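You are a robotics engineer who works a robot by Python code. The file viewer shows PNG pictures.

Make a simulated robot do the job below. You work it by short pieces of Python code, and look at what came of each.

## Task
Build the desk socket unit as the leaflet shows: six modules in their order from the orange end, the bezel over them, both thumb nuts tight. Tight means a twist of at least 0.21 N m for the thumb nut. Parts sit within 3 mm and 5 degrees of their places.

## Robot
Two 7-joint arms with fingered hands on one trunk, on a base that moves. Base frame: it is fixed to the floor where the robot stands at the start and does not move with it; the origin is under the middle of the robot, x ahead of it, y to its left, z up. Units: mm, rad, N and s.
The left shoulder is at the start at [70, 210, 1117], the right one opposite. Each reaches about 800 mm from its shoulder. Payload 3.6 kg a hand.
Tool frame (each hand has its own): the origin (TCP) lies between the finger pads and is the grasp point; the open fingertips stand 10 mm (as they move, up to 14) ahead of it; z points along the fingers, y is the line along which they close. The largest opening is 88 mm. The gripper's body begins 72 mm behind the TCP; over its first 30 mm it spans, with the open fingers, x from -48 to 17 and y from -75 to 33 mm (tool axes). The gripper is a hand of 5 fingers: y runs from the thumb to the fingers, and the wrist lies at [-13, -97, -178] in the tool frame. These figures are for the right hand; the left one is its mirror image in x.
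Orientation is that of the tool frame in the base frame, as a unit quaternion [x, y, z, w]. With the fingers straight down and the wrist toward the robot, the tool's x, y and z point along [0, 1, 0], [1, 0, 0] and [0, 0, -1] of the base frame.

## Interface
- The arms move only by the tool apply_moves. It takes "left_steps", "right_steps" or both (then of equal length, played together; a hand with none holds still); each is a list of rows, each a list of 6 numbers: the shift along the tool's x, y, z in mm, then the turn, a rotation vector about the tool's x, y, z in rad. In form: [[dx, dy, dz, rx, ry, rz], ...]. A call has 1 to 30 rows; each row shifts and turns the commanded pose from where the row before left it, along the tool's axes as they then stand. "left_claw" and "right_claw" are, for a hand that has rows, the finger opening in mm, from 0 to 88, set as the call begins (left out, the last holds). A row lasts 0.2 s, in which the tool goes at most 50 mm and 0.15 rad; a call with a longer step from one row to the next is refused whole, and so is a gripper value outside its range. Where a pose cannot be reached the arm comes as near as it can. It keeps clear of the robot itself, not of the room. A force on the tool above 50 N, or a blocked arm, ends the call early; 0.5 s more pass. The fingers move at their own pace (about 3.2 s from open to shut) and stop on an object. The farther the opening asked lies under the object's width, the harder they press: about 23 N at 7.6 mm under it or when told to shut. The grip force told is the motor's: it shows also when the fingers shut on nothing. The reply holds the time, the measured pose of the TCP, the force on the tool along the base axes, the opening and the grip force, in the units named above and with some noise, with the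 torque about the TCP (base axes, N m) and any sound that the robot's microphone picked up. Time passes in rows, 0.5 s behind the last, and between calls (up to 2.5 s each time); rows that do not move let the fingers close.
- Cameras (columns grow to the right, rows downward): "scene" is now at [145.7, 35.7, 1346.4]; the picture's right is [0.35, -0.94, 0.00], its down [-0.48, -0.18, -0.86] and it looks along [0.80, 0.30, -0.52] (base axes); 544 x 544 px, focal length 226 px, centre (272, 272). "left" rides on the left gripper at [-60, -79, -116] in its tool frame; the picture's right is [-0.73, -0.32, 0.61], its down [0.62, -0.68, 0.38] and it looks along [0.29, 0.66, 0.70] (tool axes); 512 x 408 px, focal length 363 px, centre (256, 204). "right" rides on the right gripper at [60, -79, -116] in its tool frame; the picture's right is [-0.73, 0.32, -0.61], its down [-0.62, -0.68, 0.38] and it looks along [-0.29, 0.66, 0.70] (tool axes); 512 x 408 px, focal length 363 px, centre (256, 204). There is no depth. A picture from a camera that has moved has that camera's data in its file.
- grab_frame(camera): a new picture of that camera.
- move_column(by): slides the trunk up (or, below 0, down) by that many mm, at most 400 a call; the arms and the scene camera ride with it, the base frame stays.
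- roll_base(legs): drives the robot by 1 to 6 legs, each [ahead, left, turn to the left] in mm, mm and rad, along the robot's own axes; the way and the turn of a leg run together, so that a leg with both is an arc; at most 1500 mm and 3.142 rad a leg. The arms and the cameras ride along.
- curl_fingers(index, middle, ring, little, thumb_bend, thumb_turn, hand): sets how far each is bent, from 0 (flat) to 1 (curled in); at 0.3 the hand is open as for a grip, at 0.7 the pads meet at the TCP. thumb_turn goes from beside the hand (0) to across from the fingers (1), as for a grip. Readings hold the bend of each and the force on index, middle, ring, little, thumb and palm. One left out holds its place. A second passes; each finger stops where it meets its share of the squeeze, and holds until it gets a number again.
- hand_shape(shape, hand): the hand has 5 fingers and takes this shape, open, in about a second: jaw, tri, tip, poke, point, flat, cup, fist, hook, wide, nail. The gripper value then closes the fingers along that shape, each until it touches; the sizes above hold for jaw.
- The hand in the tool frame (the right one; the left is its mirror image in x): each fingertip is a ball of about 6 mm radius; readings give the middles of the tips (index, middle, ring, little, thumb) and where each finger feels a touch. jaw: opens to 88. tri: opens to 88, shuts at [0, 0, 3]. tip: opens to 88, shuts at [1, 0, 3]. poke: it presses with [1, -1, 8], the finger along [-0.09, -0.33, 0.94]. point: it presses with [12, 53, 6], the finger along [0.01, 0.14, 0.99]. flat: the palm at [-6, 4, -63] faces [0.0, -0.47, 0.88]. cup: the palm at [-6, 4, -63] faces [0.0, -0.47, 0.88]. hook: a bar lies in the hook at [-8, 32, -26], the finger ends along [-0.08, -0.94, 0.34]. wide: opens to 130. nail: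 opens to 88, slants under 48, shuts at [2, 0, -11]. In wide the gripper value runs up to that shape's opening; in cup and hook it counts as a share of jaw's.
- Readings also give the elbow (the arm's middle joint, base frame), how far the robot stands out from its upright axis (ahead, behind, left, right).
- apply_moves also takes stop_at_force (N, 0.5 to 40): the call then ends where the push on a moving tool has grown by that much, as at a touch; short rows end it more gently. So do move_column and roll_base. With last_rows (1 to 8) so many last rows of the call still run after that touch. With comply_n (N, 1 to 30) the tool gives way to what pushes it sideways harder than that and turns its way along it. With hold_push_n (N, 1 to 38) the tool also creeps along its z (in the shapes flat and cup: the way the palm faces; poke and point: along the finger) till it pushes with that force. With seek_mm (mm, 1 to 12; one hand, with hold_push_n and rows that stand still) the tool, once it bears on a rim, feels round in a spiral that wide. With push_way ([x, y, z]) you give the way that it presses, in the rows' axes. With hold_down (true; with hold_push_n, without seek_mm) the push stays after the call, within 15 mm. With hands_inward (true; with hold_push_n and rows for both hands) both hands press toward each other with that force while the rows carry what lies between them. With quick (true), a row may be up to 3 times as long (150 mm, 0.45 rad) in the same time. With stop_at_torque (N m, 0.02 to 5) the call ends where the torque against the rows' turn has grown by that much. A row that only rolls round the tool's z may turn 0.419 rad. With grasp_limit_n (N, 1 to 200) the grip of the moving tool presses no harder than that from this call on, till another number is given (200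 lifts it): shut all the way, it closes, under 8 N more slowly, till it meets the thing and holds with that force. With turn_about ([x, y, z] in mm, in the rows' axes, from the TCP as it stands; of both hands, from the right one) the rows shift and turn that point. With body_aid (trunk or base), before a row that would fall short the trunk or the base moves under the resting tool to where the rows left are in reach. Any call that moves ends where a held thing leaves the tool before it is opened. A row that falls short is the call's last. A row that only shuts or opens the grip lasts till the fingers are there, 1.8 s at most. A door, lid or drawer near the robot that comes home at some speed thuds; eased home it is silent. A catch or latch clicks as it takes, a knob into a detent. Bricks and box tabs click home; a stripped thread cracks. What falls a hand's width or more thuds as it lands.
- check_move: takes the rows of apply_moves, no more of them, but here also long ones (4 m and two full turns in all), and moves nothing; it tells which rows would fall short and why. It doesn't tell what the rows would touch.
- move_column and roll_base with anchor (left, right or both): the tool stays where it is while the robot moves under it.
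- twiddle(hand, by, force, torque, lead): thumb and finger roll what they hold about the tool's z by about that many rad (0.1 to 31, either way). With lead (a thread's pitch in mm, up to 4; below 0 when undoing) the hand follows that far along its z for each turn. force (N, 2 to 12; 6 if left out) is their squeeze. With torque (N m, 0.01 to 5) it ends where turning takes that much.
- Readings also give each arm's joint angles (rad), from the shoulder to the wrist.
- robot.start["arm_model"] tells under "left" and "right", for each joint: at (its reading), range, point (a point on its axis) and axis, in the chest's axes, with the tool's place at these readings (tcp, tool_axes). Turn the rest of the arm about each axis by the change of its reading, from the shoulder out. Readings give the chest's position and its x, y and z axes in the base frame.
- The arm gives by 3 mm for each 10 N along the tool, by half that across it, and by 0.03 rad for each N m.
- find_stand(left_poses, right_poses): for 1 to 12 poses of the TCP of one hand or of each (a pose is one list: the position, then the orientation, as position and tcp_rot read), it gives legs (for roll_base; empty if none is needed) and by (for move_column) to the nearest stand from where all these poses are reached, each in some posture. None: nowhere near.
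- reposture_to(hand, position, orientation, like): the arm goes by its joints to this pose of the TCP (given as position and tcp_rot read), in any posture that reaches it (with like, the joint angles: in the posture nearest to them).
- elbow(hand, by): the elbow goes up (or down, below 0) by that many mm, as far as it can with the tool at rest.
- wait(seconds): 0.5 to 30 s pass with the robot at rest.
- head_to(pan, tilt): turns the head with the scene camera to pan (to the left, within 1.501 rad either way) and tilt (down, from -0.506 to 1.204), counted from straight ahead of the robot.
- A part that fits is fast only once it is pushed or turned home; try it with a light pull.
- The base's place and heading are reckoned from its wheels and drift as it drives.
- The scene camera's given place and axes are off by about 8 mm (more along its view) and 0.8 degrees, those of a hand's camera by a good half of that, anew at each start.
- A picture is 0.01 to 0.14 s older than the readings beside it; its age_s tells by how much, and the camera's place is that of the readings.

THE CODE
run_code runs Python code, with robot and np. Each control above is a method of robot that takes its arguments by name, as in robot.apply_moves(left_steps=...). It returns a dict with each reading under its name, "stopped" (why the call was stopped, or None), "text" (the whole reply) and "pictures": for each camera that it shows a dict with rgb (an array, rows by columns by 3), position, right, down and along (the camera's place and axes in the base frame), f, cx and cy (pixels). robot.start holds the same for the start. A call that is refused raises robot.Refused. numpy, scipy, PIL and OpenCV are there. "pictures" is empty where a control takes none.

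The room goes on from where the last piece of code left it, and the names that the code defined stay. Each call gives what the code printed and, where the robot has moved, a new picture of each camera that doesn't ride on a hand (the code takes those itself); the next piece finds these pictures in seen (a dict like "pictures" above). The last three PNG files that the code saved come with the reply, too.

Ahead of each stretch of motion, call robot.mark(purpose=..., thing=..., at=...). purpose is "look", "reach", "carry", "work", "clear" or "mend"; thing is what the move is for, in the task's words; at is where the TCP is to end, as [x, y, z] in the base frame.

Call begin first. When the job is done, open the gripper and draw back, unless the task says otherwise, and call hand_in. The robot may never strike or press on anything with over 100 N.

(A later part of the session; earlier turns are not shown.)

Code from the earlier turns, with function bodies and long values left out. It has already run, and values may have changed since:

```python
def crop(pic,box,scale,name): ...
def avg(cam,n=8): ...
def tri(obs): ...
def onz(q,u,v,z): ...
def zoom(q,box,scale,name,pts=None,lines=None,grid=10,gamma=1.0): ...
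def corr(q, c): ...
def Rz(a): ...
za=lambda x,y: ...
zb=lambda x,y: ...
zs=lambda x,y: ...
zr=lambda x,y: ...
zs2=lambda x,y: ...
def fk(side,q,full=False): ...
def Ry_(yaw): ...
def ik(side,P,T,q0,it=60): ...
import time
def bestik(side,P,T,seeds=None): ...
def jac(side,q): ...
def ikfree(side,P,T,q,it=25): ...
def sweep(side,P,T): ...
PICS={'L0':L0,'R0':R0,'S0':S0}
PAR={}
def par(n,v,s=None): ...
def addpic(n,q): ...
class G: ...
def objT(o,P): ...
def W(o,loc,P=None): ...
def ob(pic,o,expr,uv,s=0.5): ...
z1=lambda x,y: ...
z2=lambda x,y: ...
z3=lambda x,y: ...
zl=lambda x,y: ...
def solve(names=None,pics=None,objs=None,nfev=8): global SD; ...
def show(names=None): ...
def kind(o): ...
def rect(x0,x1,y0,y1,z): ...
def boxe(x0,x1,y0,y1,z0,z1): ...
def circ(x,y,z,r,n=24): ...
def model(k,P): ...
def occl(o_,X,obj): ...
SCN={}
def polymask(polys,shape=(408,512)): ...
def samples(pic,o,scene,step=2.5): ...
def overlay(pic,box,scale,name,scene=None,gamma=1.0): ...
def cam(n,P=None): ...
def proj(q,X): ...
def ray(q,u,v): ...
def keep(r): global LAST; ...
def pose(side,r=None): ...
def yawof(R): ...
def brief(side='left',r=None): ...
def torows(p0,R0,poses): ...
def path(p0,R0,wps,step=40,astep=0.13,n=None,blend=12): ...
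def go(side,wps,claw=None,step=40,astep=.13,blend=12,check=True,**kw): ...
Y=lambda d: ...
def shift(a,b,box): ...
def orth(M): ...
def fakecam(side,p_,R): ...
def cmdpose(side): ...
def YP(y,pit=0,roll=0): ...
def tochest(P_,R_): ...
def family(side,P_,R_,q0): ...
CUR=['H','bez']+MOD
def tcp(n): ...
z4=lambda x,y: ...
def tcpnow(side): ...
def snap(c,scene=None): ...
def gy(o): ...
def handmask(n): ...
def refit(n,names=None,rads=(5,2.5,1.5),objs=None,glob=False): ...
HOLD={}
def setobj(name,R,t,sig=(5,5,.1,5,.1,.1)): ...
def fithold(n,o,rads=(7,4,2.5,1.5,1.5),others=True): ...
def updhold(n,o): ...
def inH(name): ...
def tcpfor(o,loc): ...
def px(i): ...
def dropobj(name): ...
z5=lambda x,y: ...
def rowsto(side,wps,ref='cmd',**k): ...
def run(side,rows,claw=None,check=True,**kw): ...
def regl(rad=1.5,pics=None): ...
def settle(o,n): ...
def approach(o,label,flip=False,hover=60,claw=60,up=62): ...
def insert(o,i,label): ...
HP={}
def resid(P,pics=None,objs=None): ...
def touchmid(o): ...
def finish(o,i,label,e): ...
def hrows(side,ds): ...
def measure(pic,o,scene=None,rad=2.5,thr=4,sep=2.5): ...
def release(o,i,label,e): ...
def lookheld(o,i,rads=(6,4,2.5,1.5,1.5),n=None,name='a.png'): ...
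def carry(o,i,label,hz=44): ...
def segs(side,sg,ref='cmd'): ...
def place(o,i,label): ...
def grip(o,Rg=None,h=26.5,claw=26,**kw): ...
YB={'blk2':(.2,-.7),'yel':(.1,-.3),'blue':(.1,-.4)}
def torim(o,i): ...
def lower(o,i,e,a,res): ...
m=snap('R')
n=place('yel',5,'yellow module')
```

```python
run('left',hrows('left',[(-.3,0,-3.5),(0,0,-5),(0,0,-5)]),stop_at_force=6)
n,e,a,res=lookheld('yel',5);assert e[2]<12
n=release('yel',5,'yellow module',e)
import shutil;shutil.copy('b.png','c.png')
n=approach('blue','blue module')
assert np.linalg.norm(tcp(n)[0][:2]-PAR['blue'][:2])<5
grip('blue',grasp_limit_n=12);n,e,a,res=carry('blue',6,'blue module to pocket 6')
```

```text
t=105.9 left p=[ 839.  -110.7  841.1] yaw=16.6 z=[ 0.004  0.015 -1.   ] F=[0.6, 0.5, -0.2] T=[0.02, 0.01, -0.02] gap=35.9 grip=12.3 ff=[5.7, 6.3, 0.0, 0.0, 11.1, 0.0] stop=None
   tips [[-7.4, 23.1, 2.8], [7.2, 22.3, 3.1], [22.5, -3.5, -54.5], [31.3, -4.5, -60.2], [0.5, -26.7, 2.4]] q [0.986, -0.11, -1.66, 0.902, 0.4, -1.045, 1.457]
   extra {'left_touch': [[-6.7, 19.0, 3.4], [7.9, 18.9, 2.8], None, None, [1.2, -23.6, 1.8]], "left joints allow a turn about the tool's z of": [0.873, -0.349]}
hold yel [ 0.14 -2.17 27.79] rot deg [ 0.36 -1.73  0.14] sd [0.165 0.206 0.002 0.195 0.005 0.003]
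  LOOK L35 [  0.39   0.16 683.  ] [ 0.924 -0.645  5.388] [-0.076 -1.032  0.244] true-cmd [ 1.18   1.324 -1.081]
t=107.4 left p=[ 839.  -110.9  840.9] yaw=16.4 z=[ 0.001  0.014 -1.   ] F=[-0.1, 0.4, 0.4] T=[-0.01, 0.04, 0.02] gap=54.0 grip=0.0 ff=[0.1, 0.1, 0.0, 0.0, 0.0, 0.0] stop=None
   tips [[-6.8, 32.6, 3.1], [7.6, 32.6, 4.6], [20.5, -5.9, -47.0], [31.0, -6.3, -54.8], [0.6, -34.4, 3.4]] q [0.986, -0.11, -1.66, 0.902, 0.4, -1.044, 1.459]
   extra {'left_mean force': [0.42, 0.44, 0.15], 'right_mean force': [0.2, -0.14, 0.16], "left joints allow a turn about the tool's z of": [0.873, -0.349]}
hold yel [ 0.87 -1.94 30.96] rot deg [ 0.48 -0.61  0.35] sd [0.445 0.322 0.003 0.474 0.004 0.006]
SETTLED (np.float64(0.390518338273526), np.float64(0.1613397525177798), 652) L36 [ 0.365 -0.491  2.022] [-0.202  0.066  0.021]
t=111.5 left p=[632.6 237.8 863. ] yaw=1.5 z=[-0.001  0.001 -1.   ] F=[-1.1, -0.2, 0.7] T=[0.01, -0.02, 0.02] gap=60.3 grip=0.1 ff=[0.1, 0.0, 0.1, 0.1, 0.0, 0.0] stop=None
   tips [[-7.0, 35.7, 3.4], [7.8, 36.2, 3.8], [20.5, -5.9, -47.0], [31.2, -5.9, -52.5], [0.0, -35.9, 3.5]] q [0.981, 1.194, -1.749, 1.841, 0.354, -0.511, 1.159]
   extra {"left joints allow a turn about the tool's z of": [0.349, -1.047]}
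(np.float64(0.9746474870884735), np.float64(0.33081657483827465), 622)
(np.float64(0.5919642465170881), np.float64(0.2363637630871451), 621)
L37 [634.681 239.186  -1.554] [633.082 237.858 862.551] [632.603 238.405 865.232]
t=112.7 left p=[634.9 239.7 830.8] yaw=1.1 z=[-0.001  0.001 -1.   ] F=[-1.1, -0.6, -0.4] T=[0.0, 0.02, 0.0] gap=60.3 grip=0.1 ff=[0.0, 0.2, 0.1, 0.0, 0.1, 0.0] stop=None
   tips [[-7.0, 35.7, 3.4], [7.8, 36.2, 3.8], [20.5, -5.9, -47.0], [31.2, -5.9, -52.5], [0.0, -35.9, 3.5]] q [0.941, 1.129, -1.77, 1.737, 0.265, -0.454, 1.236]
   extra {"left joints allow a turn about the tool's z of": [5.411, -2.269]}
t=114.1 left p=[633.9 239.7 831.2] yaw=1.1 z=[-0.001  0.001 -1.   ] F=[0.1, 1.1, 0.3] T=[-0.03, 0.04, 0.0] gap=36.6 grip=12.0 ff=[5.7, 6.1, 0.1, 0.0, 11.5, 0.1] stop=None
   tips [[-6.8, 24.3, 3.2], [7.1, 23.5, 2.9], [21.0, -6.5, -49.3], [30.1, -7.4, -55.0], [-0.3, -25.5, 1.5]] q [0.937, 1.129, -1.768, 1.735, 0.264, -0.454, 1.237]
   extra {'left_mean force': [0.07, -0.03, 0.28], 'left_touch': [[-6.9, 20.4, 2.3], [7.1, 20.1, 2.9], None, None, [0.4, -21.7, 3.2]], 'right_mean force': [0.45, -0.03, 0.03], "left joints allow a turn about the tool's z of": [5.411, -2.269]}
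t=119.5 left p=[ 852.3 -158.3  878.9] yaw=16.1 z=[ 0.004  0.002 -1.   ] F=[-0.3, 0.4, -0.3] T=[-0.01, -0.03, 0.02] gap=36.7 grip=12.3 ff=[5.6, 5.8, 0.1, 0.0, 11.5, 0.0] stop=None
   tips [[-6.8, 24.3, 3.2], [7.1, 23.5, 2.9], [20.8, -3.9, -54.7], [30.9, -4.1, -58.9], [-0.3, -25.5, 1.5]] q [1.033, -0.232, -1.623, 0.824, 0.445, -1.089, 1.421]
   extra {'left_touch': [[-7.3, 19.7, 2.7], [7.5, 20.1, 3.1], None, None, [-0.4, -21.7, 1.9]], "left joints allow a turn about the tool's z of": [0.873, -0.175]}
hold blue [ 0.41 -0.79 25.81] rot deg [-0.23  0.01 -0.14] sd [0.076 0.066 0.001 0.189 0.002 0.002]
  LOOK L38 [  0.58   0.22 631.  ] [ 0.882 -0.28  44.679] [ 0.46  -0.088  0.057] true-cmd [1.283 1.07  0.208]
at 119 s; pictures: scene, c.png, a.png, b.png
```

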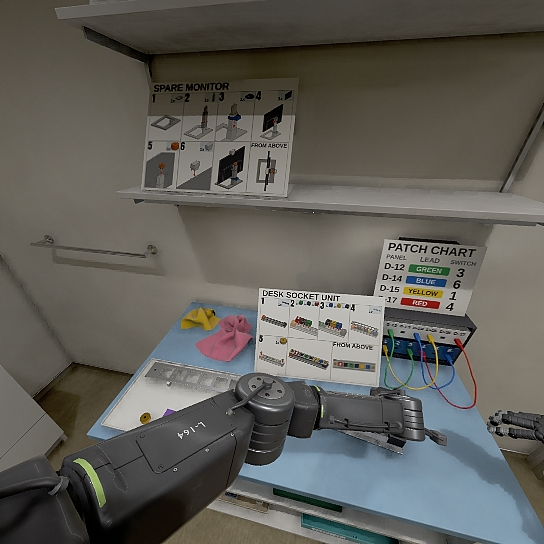

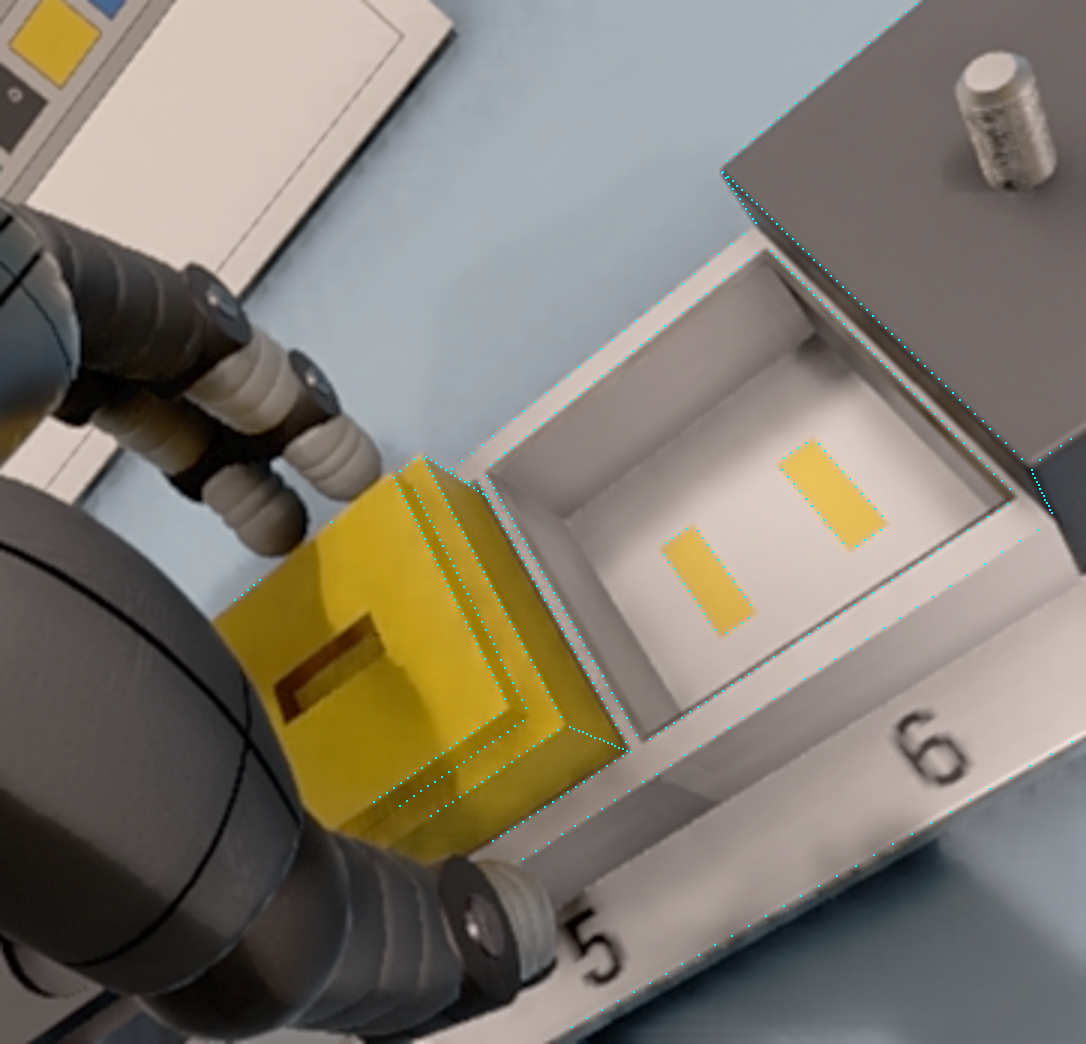

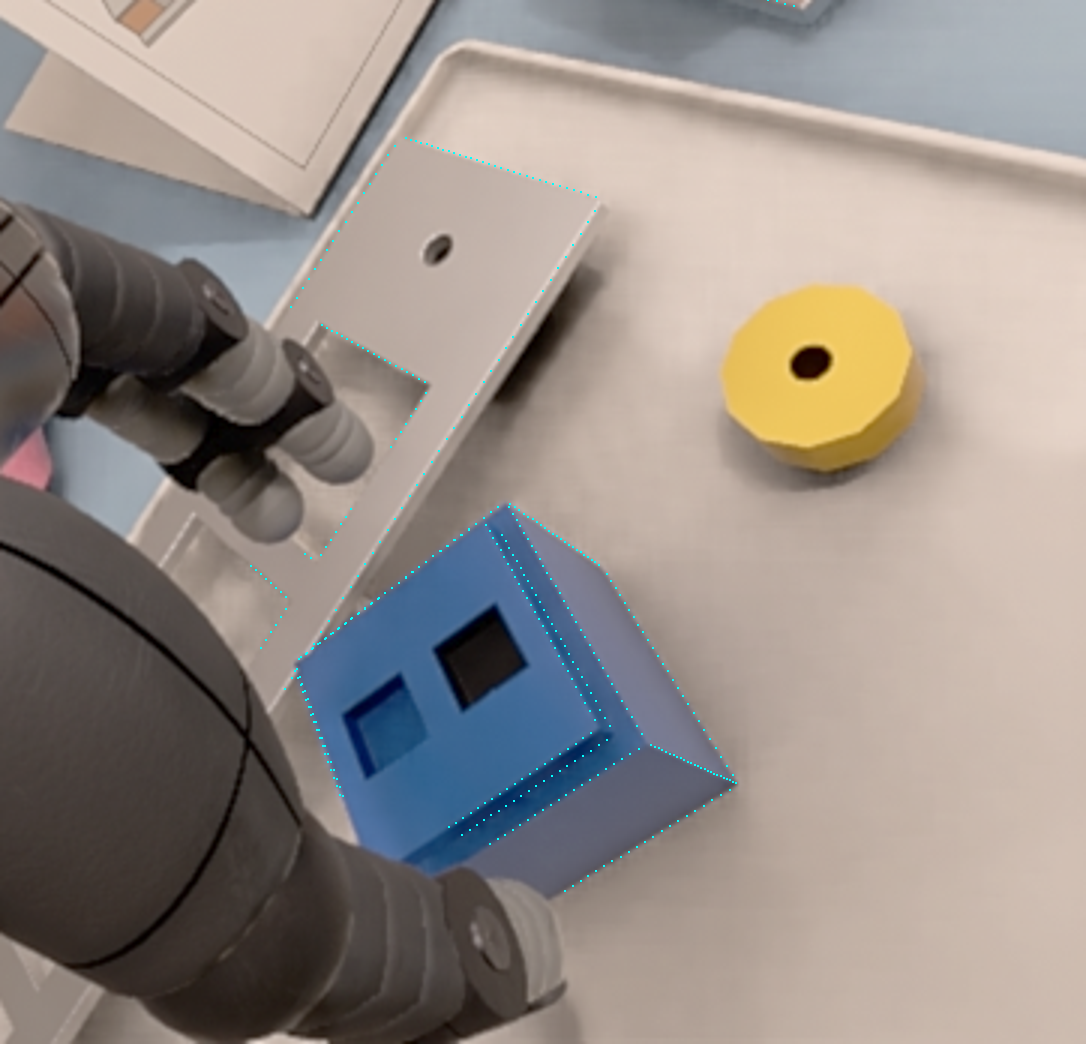

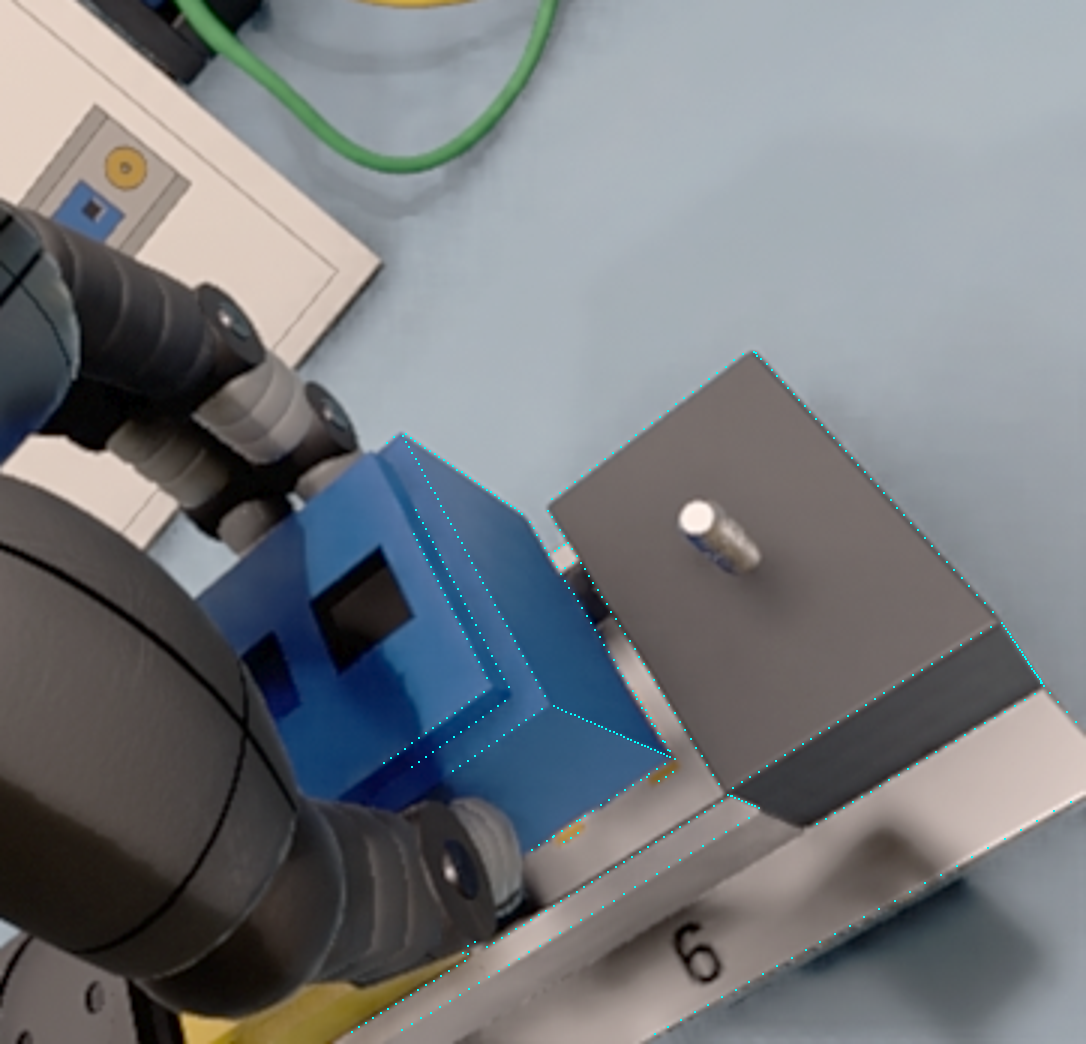

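```python
t0=time.time()
pp=['L32','L33','L34','L35','L36','L38']
for it in range(2):
    print(solve(['xb0','xb1','Wb','hb','Wp']+['e'+p_ for p_ in pp]+[s for p_ in pp for s in SCN[p_] if s.endswith(p_)],pics=pp,nfev=6))
    for p_ in pp: measure(p_,'H',rad=1.5)
show(['xb0','xb1','Wb','hb','Wp']);updhold('L38','blue');print(inH('blue_L38'),px(6),time.time()-t0)
n,e,a,res=torim('blue',6)
n,e,a,res=lower('blue',6,e,a,res);assert e[2]<14
n=release('blue',6,'blue module',e)
```

```text
(np.float64(0.4138479483875026), np.float64(0.15535399686268825), 4141)
(np.float64(0.41775156912701017), np.float64(0.153302285615852), 4137)
xb0=147.41±0.02; xb1=186.77±0.04; Wb=51.11±0.04; hb=36.55±0.04; Wp=78.63±0.03
hold blue [ 0.4  -0.79 25.81] rot deg [-0.23  0.01 -0.14] sd [0.078 0.073 0.001 0.198 0.002 0.002]
(array([123.45 ,  -0.196,  44.487]), array([ 0.443, -0.094,  0.105])) 122.49985422084393 1.637892246246338
t=120.6 left p=[ 851.  -156.6  859.9] yaw=16.1 z=[-0.005 -0.004 -1.   ] F=[0.5, 0.0, 0.3] T=[0.01, -0.02, 0.02] gap=35.6 grip=12.2 ff=[5.6, 6.0, 0.0, 0.0, 11.5, 0.0] stop=None
   tips [[-8.1, 23.8, 2.7], [8.0, 23.8, 3.7], [20.9, -3.3, -55.2], [30.9, -4.1, -58.9], [-0.6, -25.6, 1.8]] q [1.002, -0.258, -1.625, 0.744, 0.438, -1.033, 1.405]
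   extra {'left_touch': [[-7.2, 19.5, 2.0], [7.7, 20.3, 4.2], None, None, [-0.8, -22.4, 2.0]], "left joints allow a turn about the tool's z of": [0.873, 0.0]}
hold blue [-0.94 -2.56 26.65] rot deg [ 2.33 -1.65 -1.12] sd [0.084 0.073 0.001 0.227 0.002 0.002]
  LOOK L39 [  0.71   0.32 593.  ] [ 0.394 -3.043 26.373] [-2.675 -1.819  1.049] true-cmd [-0.363 -0.261 -0.161]
Traceback (most recent call last):
  File "code55", line 9, in <module>
    n,e,a,res=lower('blue',6,e,a,res);assert e[2]<14
              ~~~~~^^^^^^^^^^^^^^^^^^
  File "code51", line 8, in lower
    assert np.abs(e[:2]).max()<3 and np.abs(a).max()<3 and res[0]<.65
           ^^^^^^^^^^^^^^^^^^^^^^^^^^^^^^^^^^^^^^^^^^^^^^^^^^^^^^^^^^
AssertionError
at 121 s; pictures: scene, a.png
```

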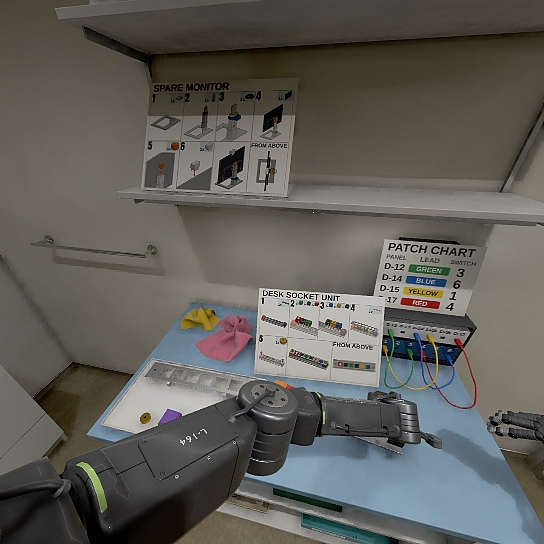

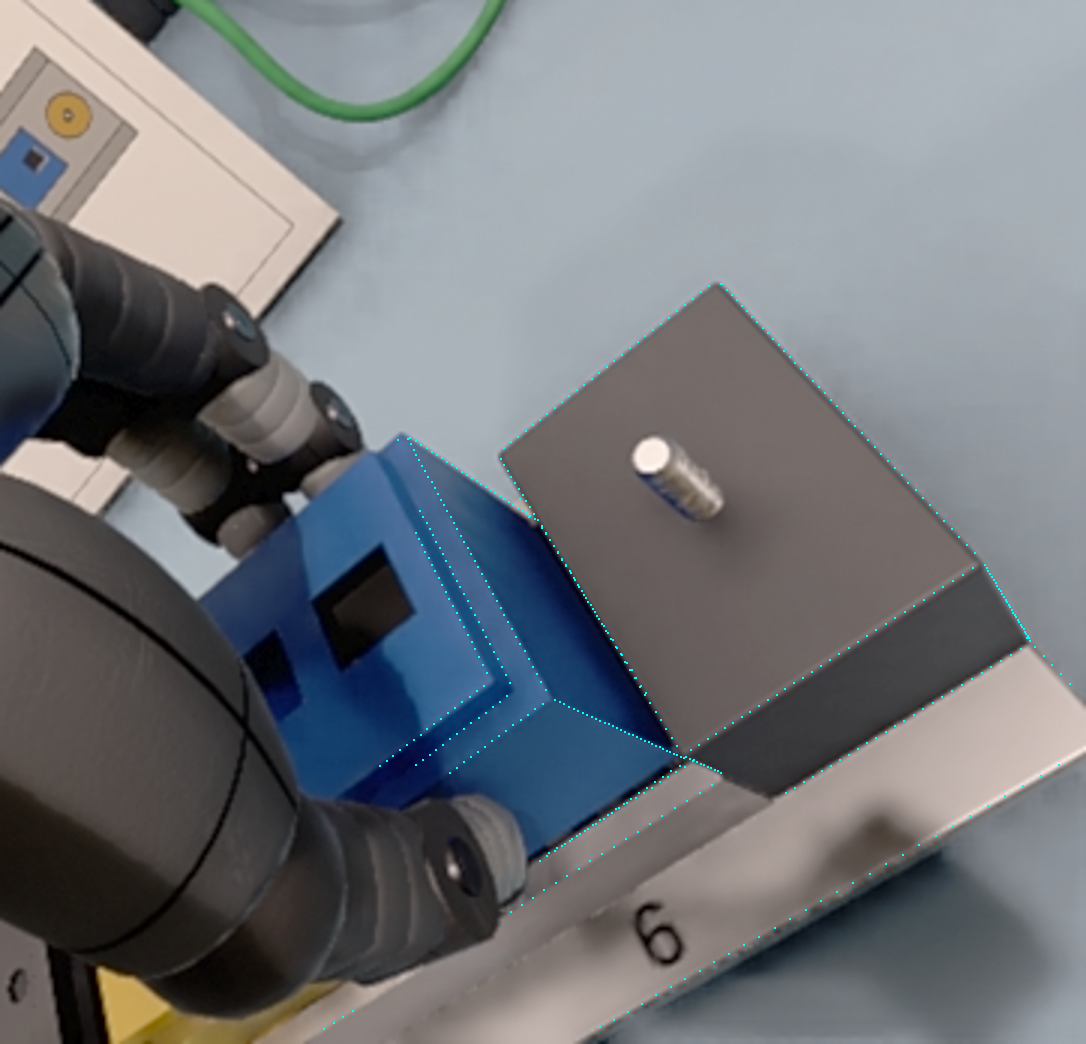

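```python
updhold('L38','blue');dropobj('blue_L39');print(refit('L39',objs=['H'],rads=(2.5,1.5)))
n,e,a,res=lookheld('blue',6,n='L39',rads=(1.5,1.2,1.2))
```

```text
hold blue [ 0.4  -0.79 25.81] rot deg [-0.23  0.01 -0.14] sd None
(np.float64(0.7328925252972246), np.float64(0.2397098332268489), 310)
hold blue [-0.07 -1.17 25.73] rot deg [ 0.31 -0.18 -0.92] sd [0.074 0.07  0.001 0.196 0.002 0.002]
  LOOK L39 [  0.54   0.19 593.  ] [-0.481 -1.651 27.293] [-0.652 -0.346  0.843] true-cmd [-0.364 -0.264 -0.152]
at 121 s; pictures: scene, a.png
```

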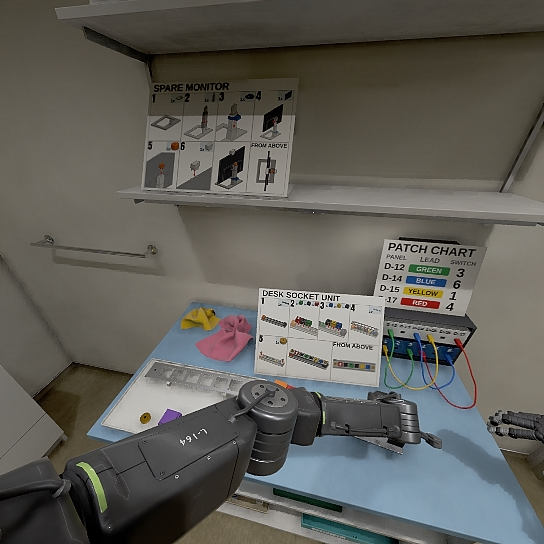

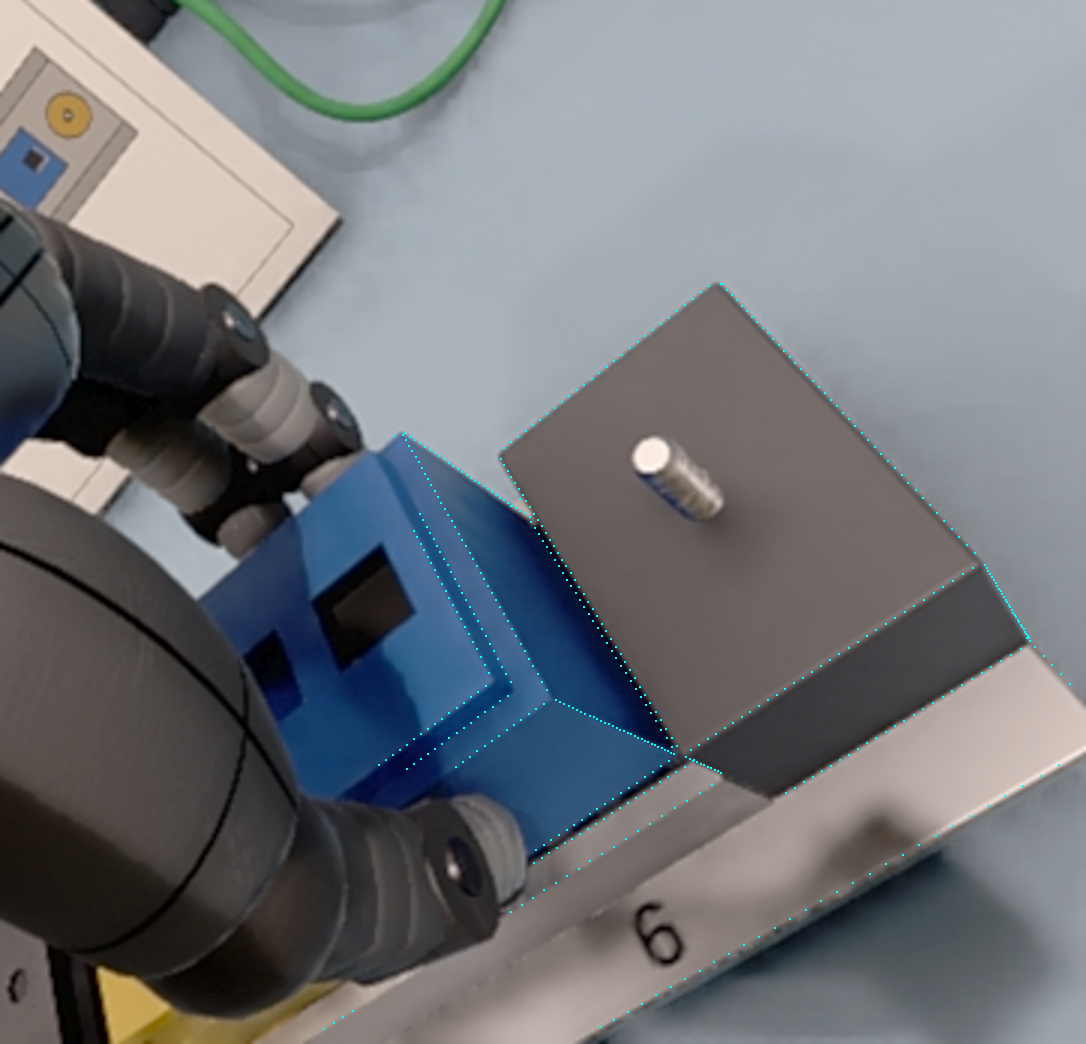

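```python
YB['blue']=(-.1,-.3)
n,e,a,res=lower('blue',6,e,a,res);assert e[2]<14
n=release('blue',6,'blue module',e)
```

```text
t=122.0 left p=[ 852.3 -156.3  841.8] yaw=15.1 z=[ 0.006  0.008 -1.   ] F=[-1.7, -1.9, 0.4] T=[-0.01, 0.02, -0.01] gap=35.1 grip=12.4 ff=[5.2, 5.5, 0.1, 0.0, 13.0, 0.0] stop=None
   tips [[-8.4, 22.5, 3.3], [8.8, 23.3, 3.5], [20.9, -3.3, -55.2], [30.9, -4.1, -58.9], [-0.6, -25.6, 1.8]] q [0.967, -0.312, -1.639, 0.607, 0.414, -0.942, 1.384]
   extra {'left_touch': [[-8.1, 19.6, 3.3], [8.8, 18.8, 3.4], None, None, [-1.3, -22.4, 2.5]], "left joints allow a turn about the tool's z of": [0.698, 0.0]}
hold blue [-0.19 -1.74 25.91] rot deg [ 0.49 -0.15 -1.08] sd [0.17  0.178 0.002 0.194 0.005 0.003]
  LOOK L40 [  0.57   0.2  539.  ] [-0.416  0.199  8.075] [-0.027  0.067  0.016] true-cmd [-0.715  0.655  0.88 ]
t=123.6 left p=[ 852.9 -156.5  840.6] yaw=15.1 z=[ 0.008  0.007 -1.   ] F=[-0.3, -1.2, 0.5] T=[0.01, -0.03, 0.0] gap=54.4 grip=0.1 ff=[0.0, 0.0, 0.0, 0.0, 0.1, 0.1] stop=None
   tips [[-8.0, 33.0, 2.7], [7.2, 32.0, 4.0], [20.5, -5.5, -48.1], [30.4, -6.5, -53.6], [-0.2, -34.3, 3.5]] q [0.967, -0.312, -1.639, 0.607, 0.41, -0.941, 1.388]
   extra {'left_mean force': [-0.61, -0.58, 0.08], 'right_mean force': [-0.14, -0.07, 0.07], "left joints allow a turn about the tool's z of": [0.698, 0.0]}
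hold blue [-0.77 -3.04 30.52] rot deg [ 0.98 -0.03 -1.15] sd [0.492 0.321 0.003 0.507 0.004 0.007]
SETTLED (np.float64(0.558370879933577), np.float64(0.24650562312286478), 500) L41 [-0.173 -0.432  2.692] [-0.468  0.1    0.098]
at 124 s; pictures: scene, a.png, b.png
```

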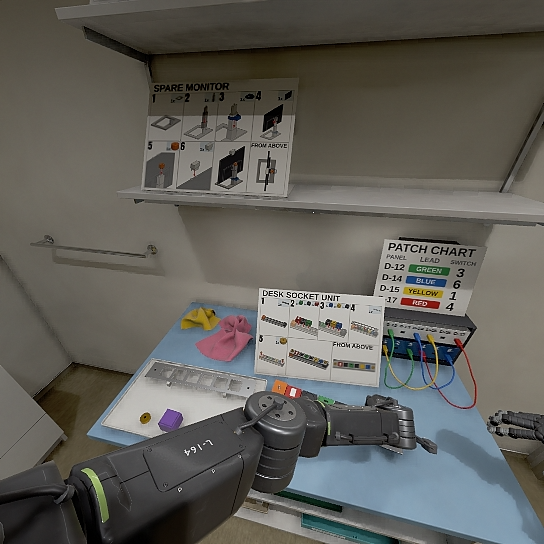

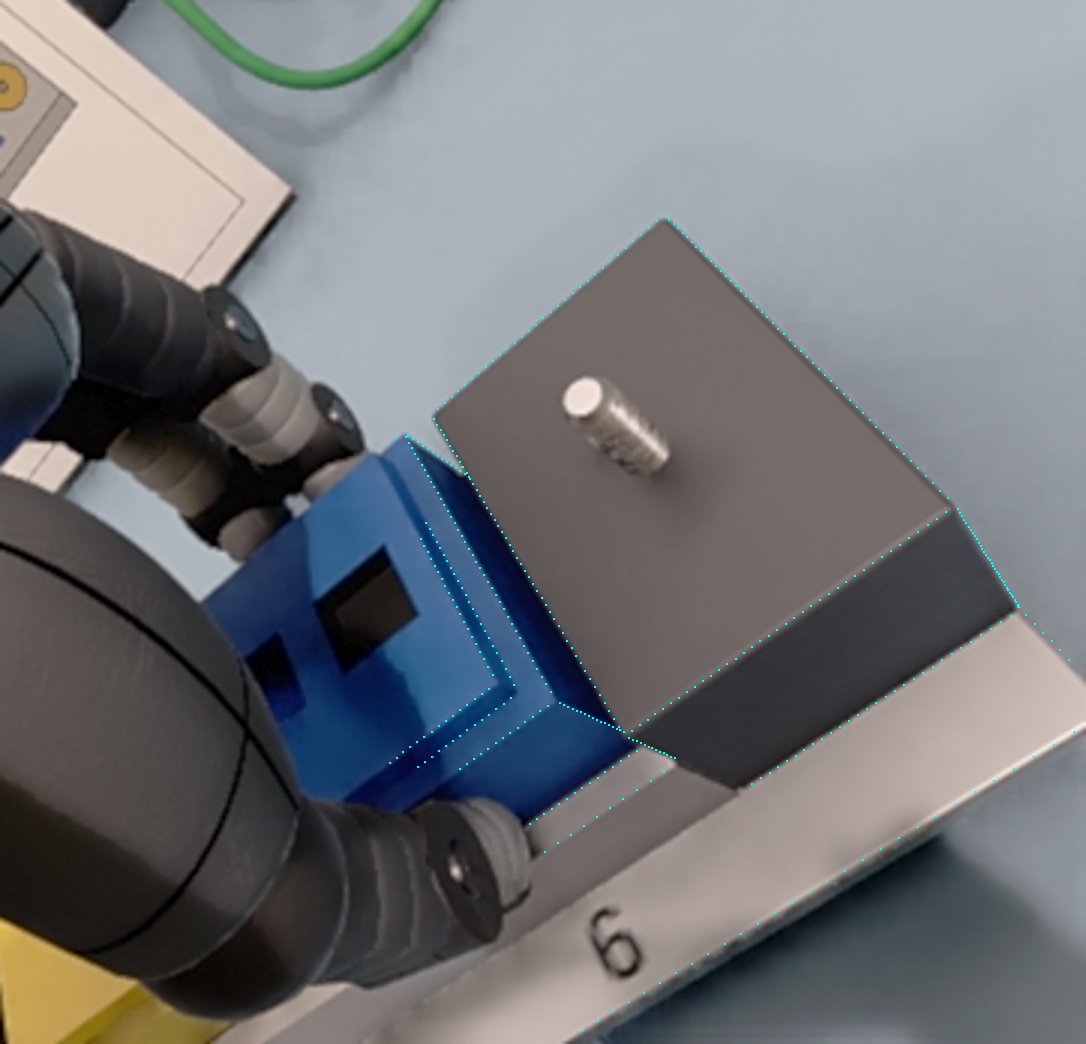

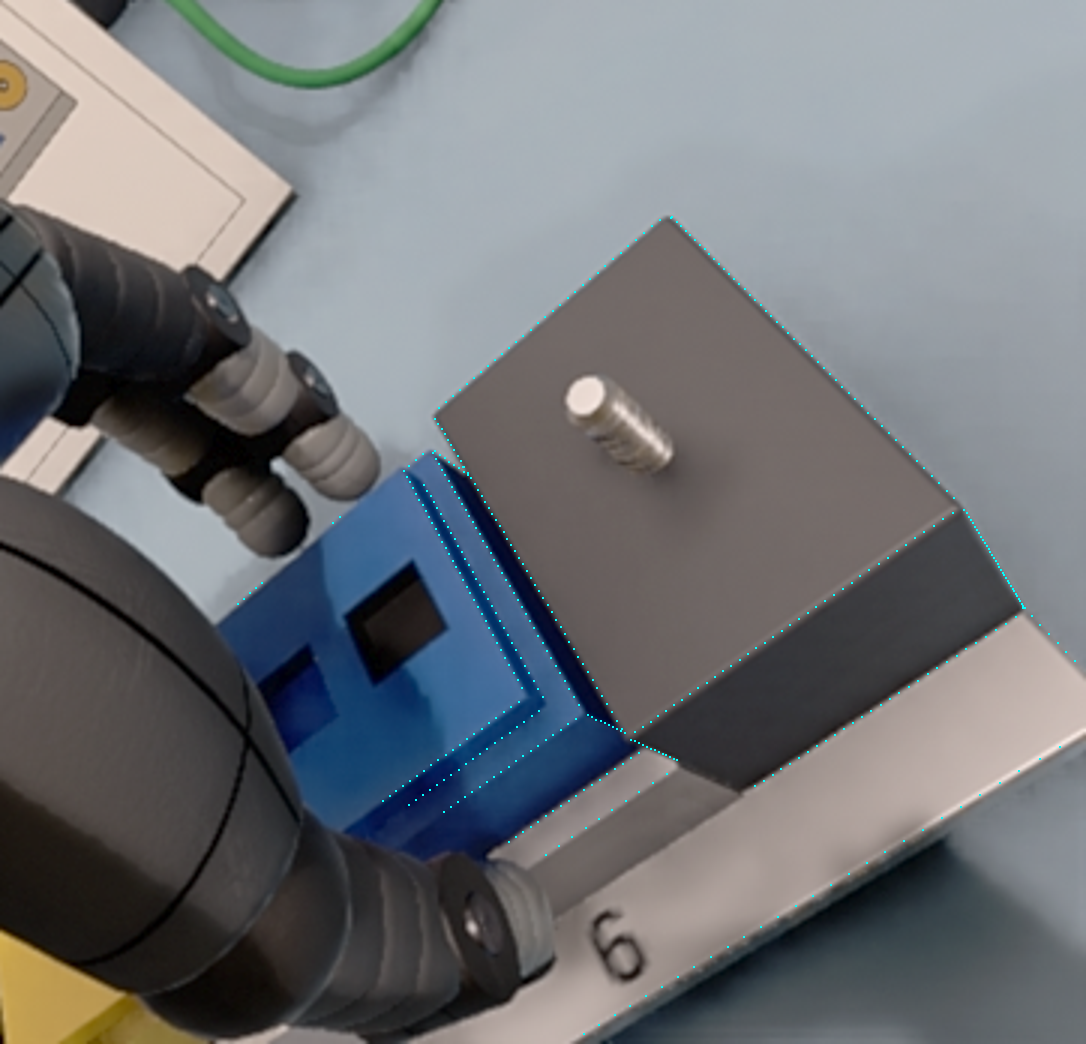

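```python
par('rh',3,1);par('rs',1.9,.5);par('rn',2.7,.5);par('tz',3,1);par('nr',15,1.5);par('xp',186.5,2)
_model0=model
def model(k,P):
    if k in('mod','red'): return _model0(k,P)
    g=G(P)
    if k=='nut':
        return np.array(circ(0,0,g.nh,g.nr,12)+circ(0,0,0,g.nr,12)+circ(0,0,g.nh,g.rn,16),float),np.zeros((0,6))
    e,b=_model0(k,P)
    if k=='H':
        e[24:28,:,0]*=g.xp/g.xb1
        return np.concatenate([e,circ(-g.xs,0,g.hb+g.hs,g.rs,12),circ(g.xs,0,g.hb+g.hs,g.rs,12)]),b
    lo=e.copy();lo[...,2]=-g.tz
    xs_=[-g.Lz/2]+[(i-2.5)*g.P+s*g.wx/2 for i in range(6) for s in(-1,1)]+[g.Lz/2]
    b=[(-g.Lz/2,g.Lz/2,-g.Wz/2,-g.wy/2,-g.tz,0),(-g.Lz/2,g.Lz/2,g.wy/2,g.Wz/2,-g.tz,0)]+[(xs_[2*i],xs_[2*i+1],-g.Wz/2,g.Wz/2,-g.tz,0) for i in range(7)]
    return np.concatenate([e,lo,circ(-g.xs,0,0,g.rh,16),circ(g.xs,0,0,g.rh,16)]),np.array(b)
_occl0=occl
def occl(o_,X,obj):
    if kind(obj)!='nut': return _occl0(o_,X,obj)
    R,t=objT(obj,PAR);o_=(o_-t)@R;X=(X-t)@R;d=X-o_;a=np.radians(15+30*np.arange(6));N=np.vstack([np.c_[np.cos(a),np.sin(a),0*a],[0,0,1]])
    ri=PAR['nr'][0]*np.cos(np.radians(15))-.1;lo=np.r_[[-ri]*6,.1];hi=np.r_[[ri]*6,PAR['nh'][0]-.1];dd=d@N.T;dd[np.abs(dd)<1e-9]=1e-9
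    t1=(lo-N@o_)/dd;t2=(hi-N@o_)/dd;tn=np.minimum(t1,t2).max(1);tf=np.maximum(t1,t2).min(1);return (tn<tf)&(tn<1)
class G:
    def __init__(s,P): s.__dict__={k:v[0] for k,v in P.items() if len(v)==1}
z6=lambda x,y:(150+x/3,60+y/3)
for pic,x,y in [('L41',587,396),('L40',583,396),('L39',652,454),('L38',696,517),('L36',990,71),('L34',1018,153),('L32',1061,260)]: ob(pic,'H','xs,0,hb+hs',z6(x,y),.4)
ob('L37','bez','xs,0,0',z6(437,248));ob('L20','bez','xs,0,0',z6(464,13));ob('L37','nut2','0,0,nh',z6(810,362));ob('L26','nut2','0,0,nh',z6(839,522));ob('L13','nut1','0,0,nh',z6(409,392))
print(solve(['xs','hs','nh','nut1','nut2']));show(['xs','hs','nh','nut1','nut2'])
zt=PAR['ztr'][0]+PAR['nh'][0]
for o,pic,x,y in [('nut2','L37',913,358),('nut1','L13',463,400)]:
    v=onz(cam(pic),*z6(x,y),zt)[:2]-PAR[o][:2];print(o,np.linalg.norm(v));par(o,[*PAR[o][:2],np.arctan2(v[1],v[0])%np.radians(30)],[2,2,.3])
for pic in PICS:
    if pic[0]=='L': SCN[pic]+=['nut1','nut2']
CUR+=['nut1','nut2']
for o,i in [('red',1),('blk1',2),('green',3),('blk2',4),('yel',5),('blue',6)]:
    P_=W('H',(px(i),0,1.8));par(o+'_in',[P_[0],P_[1],PAR['H'][2],P_[2],0,0],(.7,.7,.02,.5,.002,.002))
t0=time.time()
for it in range(2):
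    for pic in PICS:
        for o in SCN[pic]:
            if kind(o) in('H','bez','nut') or o.endswith('_in'): measure(pic,o,rad=2.0 if it==0 else 1.5)
    print(solve(['rh','rs','rn','tz','nr','nh','nut1','nut2','xs','hs','xp','Wz','wx','wy','bez'],nfev=3),time.time()-t0)
show()
overlay('L37',(150,60,512,408),3,'a.png',gamma=.9);overlay('L13',(200,120,380,260),6,'b.png',gamma=.9)
```

```text
(np.float64(0.5003831681672919), np.float64(0.18283759559020593), 35058)
xs=167.0±0.05; hs=16.21±0.09; nh=12.97±0.28; nut1=[484.91  395.686   0.   ]±[0.261 0.269 0.001]; nut2=[658.15  170.507   0.   ]±[0.171 0.189 0.001]
nut2 14.60174900885506
nut1 13.49788125496094
(np.float64(0.6151229532992267), np.float64(0.18817632710020155), 39137) 4.522574424743652
(np.float64(0.5482997239233924), np.float64(0.18586136615211657), 38932) 9.02755856513977
rh=3.5±0.06; rs=2.06±0.02; rn=3.2±0.03; tz=3.58±0.03; nr=14.0±0.02; nh=12.57±0.04; nut1=[484.86  395.601   0.184]±[0.045 0.044 0.031]; nut2=[658.048 170.5     0.421]±[0.027 0.027 0.014]; xs=166.98±0.02; hs=16.15±0.04; xp=186.18±0.04; Wz=58.07±0.02; wx=40.2±0.02; wy=37.01±0.03; bez=[655.942 360.905  -1.144]±[0.01 0.01 0.  ]
at 124 s; pictures: a.png, b.png
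```

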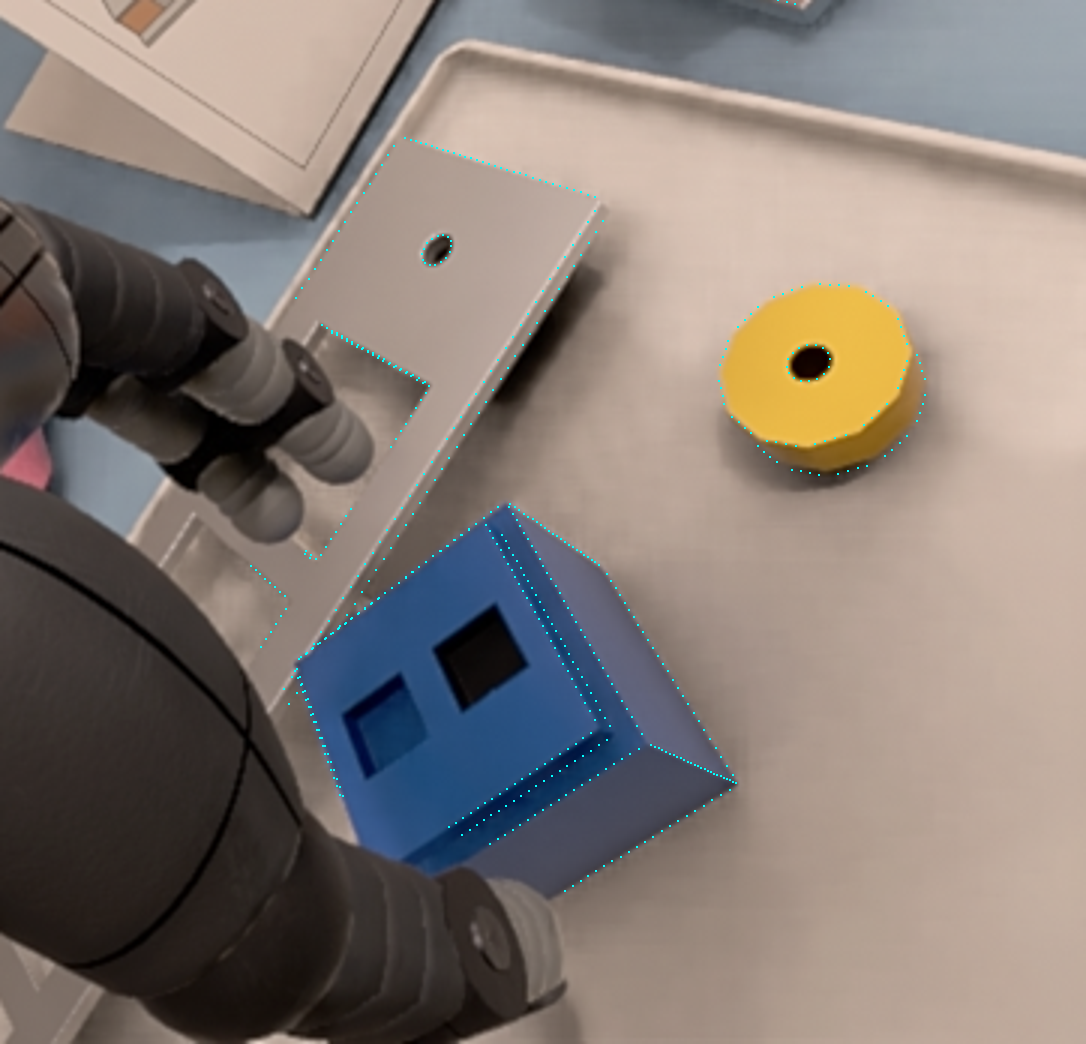

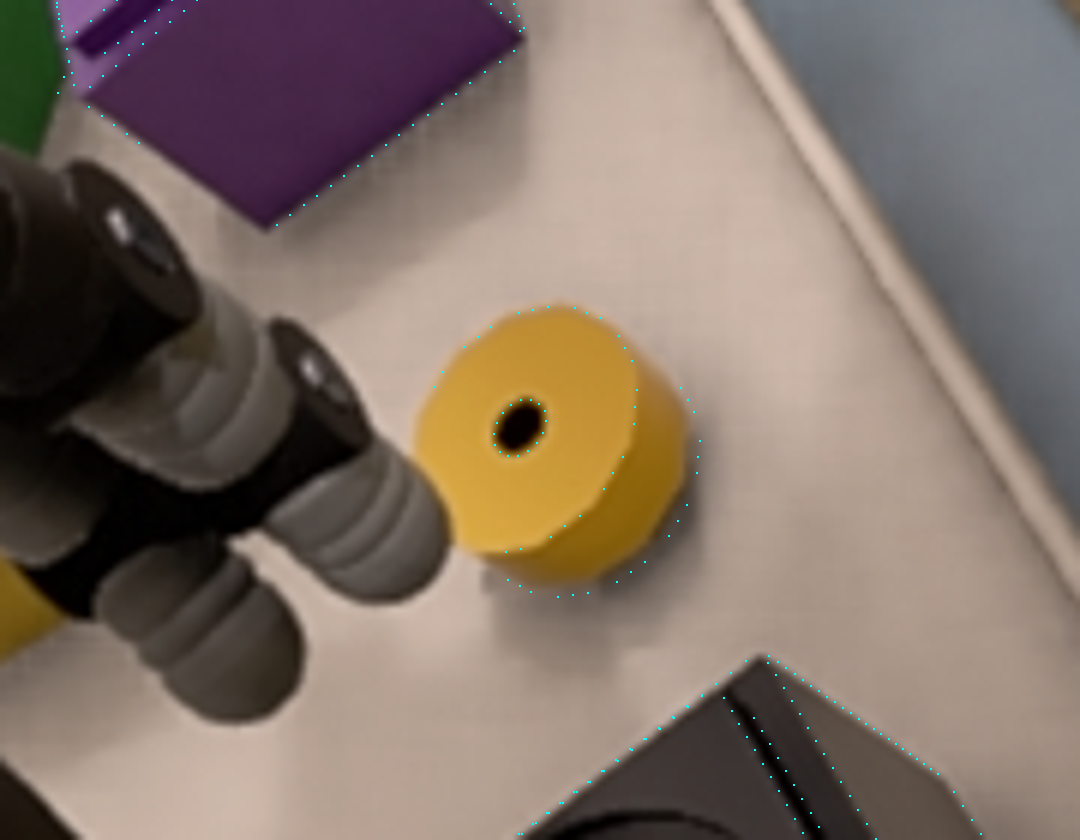

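```python
t0=time.time();HPold=dict(HP);HP.clear()
print(solve(nfev=3),time.time()-t0)
show([k for k in PAR if k[0]!='e' and '_L' not in k])
print(np.array([PAR['e'+k] for k in PICS if k[0]=='L']).std(0),[ (k,PAR['e'+k]) for k in PICS if k[0]=='R'])
for o,i in [('red',1),('blk1',2),('green',3),('blk2',4),('yel',5),('blue',6)]: print(o,inH(o+'_in')[0]-[px(i),0,0])
```

```text
(np.float64(0.449656426776341), np.float64(0.15857243537370336), 37742) 19.6831693649292
cL=[-5.15  -3.301  8.967 -0.009 -0.002 -0.002]±[0.175 0.17  0.271 0.    0.001 0.   ]; cR=[ 0.511  1.619 -6.649  0.     0.005  0.008]±[0.335 0.325 0.934 0.001 0.002 0.001]; cS=[ 4.16   7.546 11.688  0.001  0.003 -0.011]±[1.931 2.055 3.372 0.004 0.002 0.001]; drift=[0.017 1.427 0.003]±[0.549 0.527 0.001]; H=[817.302 -39.846  -1.288]±[0.172 0.187 0.   ]; zp=806.71±0.24; hw=22.46±0.05; hb=36.47±0.05; P=49.02±0.02; td=1.51±0.01; Wi=44.5±0.02; Wo=52.11±0.03; xb0=147.46±0.06; xb1=186.82±0.08; Wb=51.22±0.03; Wp=78.86±0.04; xs=167.02±0.07; hs=16.24±0.04; cx=10.0±0.01; ccx=5.9±0.01; ccy=15.98±0.02; hf=0.45±0.05; ztr=804.7±0.25; Mx=45.0±0.03; My=41.97±0.03; Mh=34.66±0.04; Bx=38.78±0.03; By=35.74±0.03; Bh=4.81±0.02; zbz=822.94±0.25; Lz=374.44±0.17; Wz=58.05±0.04; wx=40.18±0.03; wy=36.98±0.03; tz=3.61±0.03; nr=14.03±0.02; nh=12.59±0.05; red=[533.173 457.905  -0.242]±[0.215 0.216 0.001]; blk1=[455.62  463.888  -2.63 ]±[0.226 0.225 0.001]; green=[598.698 312.973  -1.845]±[0.179 0.186 0.001]; blk2=[607.614 158.538   0.272]±[0.169 0.177 0.001]; yel=[567.689 377.552  -1.271]±[0.19  0.196 0.001]; blue=[634.688 239.496  -1.554]±[0.168 0.177 0.001]; pur=[521.742 321.804  -1.213]±[0.182 0.191 0.001]; bez=[655.789 360.82   -1.143]±[0.187 0.194 0.   ]; nut1=[484.547 395.672   0.167]±[0.207 0.21  0.028]; nut2=[658.091 170.328   0.418]±[0.169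 0.175 0.012]; biasL=-0.45±0.02; biasR=-0.92±0.04; biasS=-0.16±0.08; rkx=15.23±0.04; rky=24.72±0.06; rkh=0.05±0.05; iL=[-0.001 -0.002 -0.089  0.135]±[0.001 0.001 0.216 0.148]; iR=[ 0.002  0.001  0.208 -0.256]±[0.002 0.002 0.67  0.534]; iS=[ 0.001  0.003 -0.184 -0.285]±[0.004 0.002 0.545 0.797]; red_b=[534.951 465.97   -0.226]±[0.222 0.226 0.003]; red_in=[783.536  78.212  -1.302 808.764  -0.      0.   ]±[0.292 0.367 0.013 0.243 0.002 0.002]; blk1_in=[796.503  30.498  -1.287 808.685  -0.001  -0.   ]±[0.186 0.202 0.002 0.258 0.002 0.002]; green_in=[810.454 -16.099  -1.28  808.594  -0.     -0.   ]±[0.312 0.599 0.014 0.328 0.002 0.002]; blk2_in=[824.41  -63.204  -1.293 808.538  -0.001   0.   ]±[0.28  0.591 0.012 0.349 0.002 0.002]; yel_in=[ 837.988 -110.48    -1.288  808.495    0.       0.   ]±[0.7   0.7   0.02  0.5   0.002 0.002]; blue_in=[ 851.649 -157.537   -1.288  808.495    0.       0.   ]±[0.7   0.7   0.02  0.5   0.002 0.002]; rh=3.47±0.06; rs=2.08±0.02; rn=3.18±0.03; xp=186.33±0.09
[0.386 0.491 0.439 0.001 0.001 0.001] [('R0', array([-0.743,  0.012, -0.277,  0.001, -0.   , -0.001])), ('R1', array([-0.602, -0.111,  0.729, -0.   , -0.001,  0.   ])), ('R2', array([-0.948,  0.011,  0.352, -0.   , -0.   ,  0.001])), ('R3', array([ 0.616, -0.662, -0.651,  0.001, -0.   , -0.001])), ('R4', array([ 0.523,  0.112, -0.166, -0.   ,  0.001,  0.001])), ('R5', array([ 0.318,  0.122,  0.229, -0.001,  0.   , -0.   ]))]
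red [-0.241  0.513  2.057]
blk1 [ 0.176 -0.347  1.977]
green [-0.204  0.05   1.886]
blk2 [-0.095  0.31   1.831]
yel [0.072 0.159 1.787]
blue [0.052 0.149 1.787]
at 124 s; pictures: none, as the robot has not moved
```

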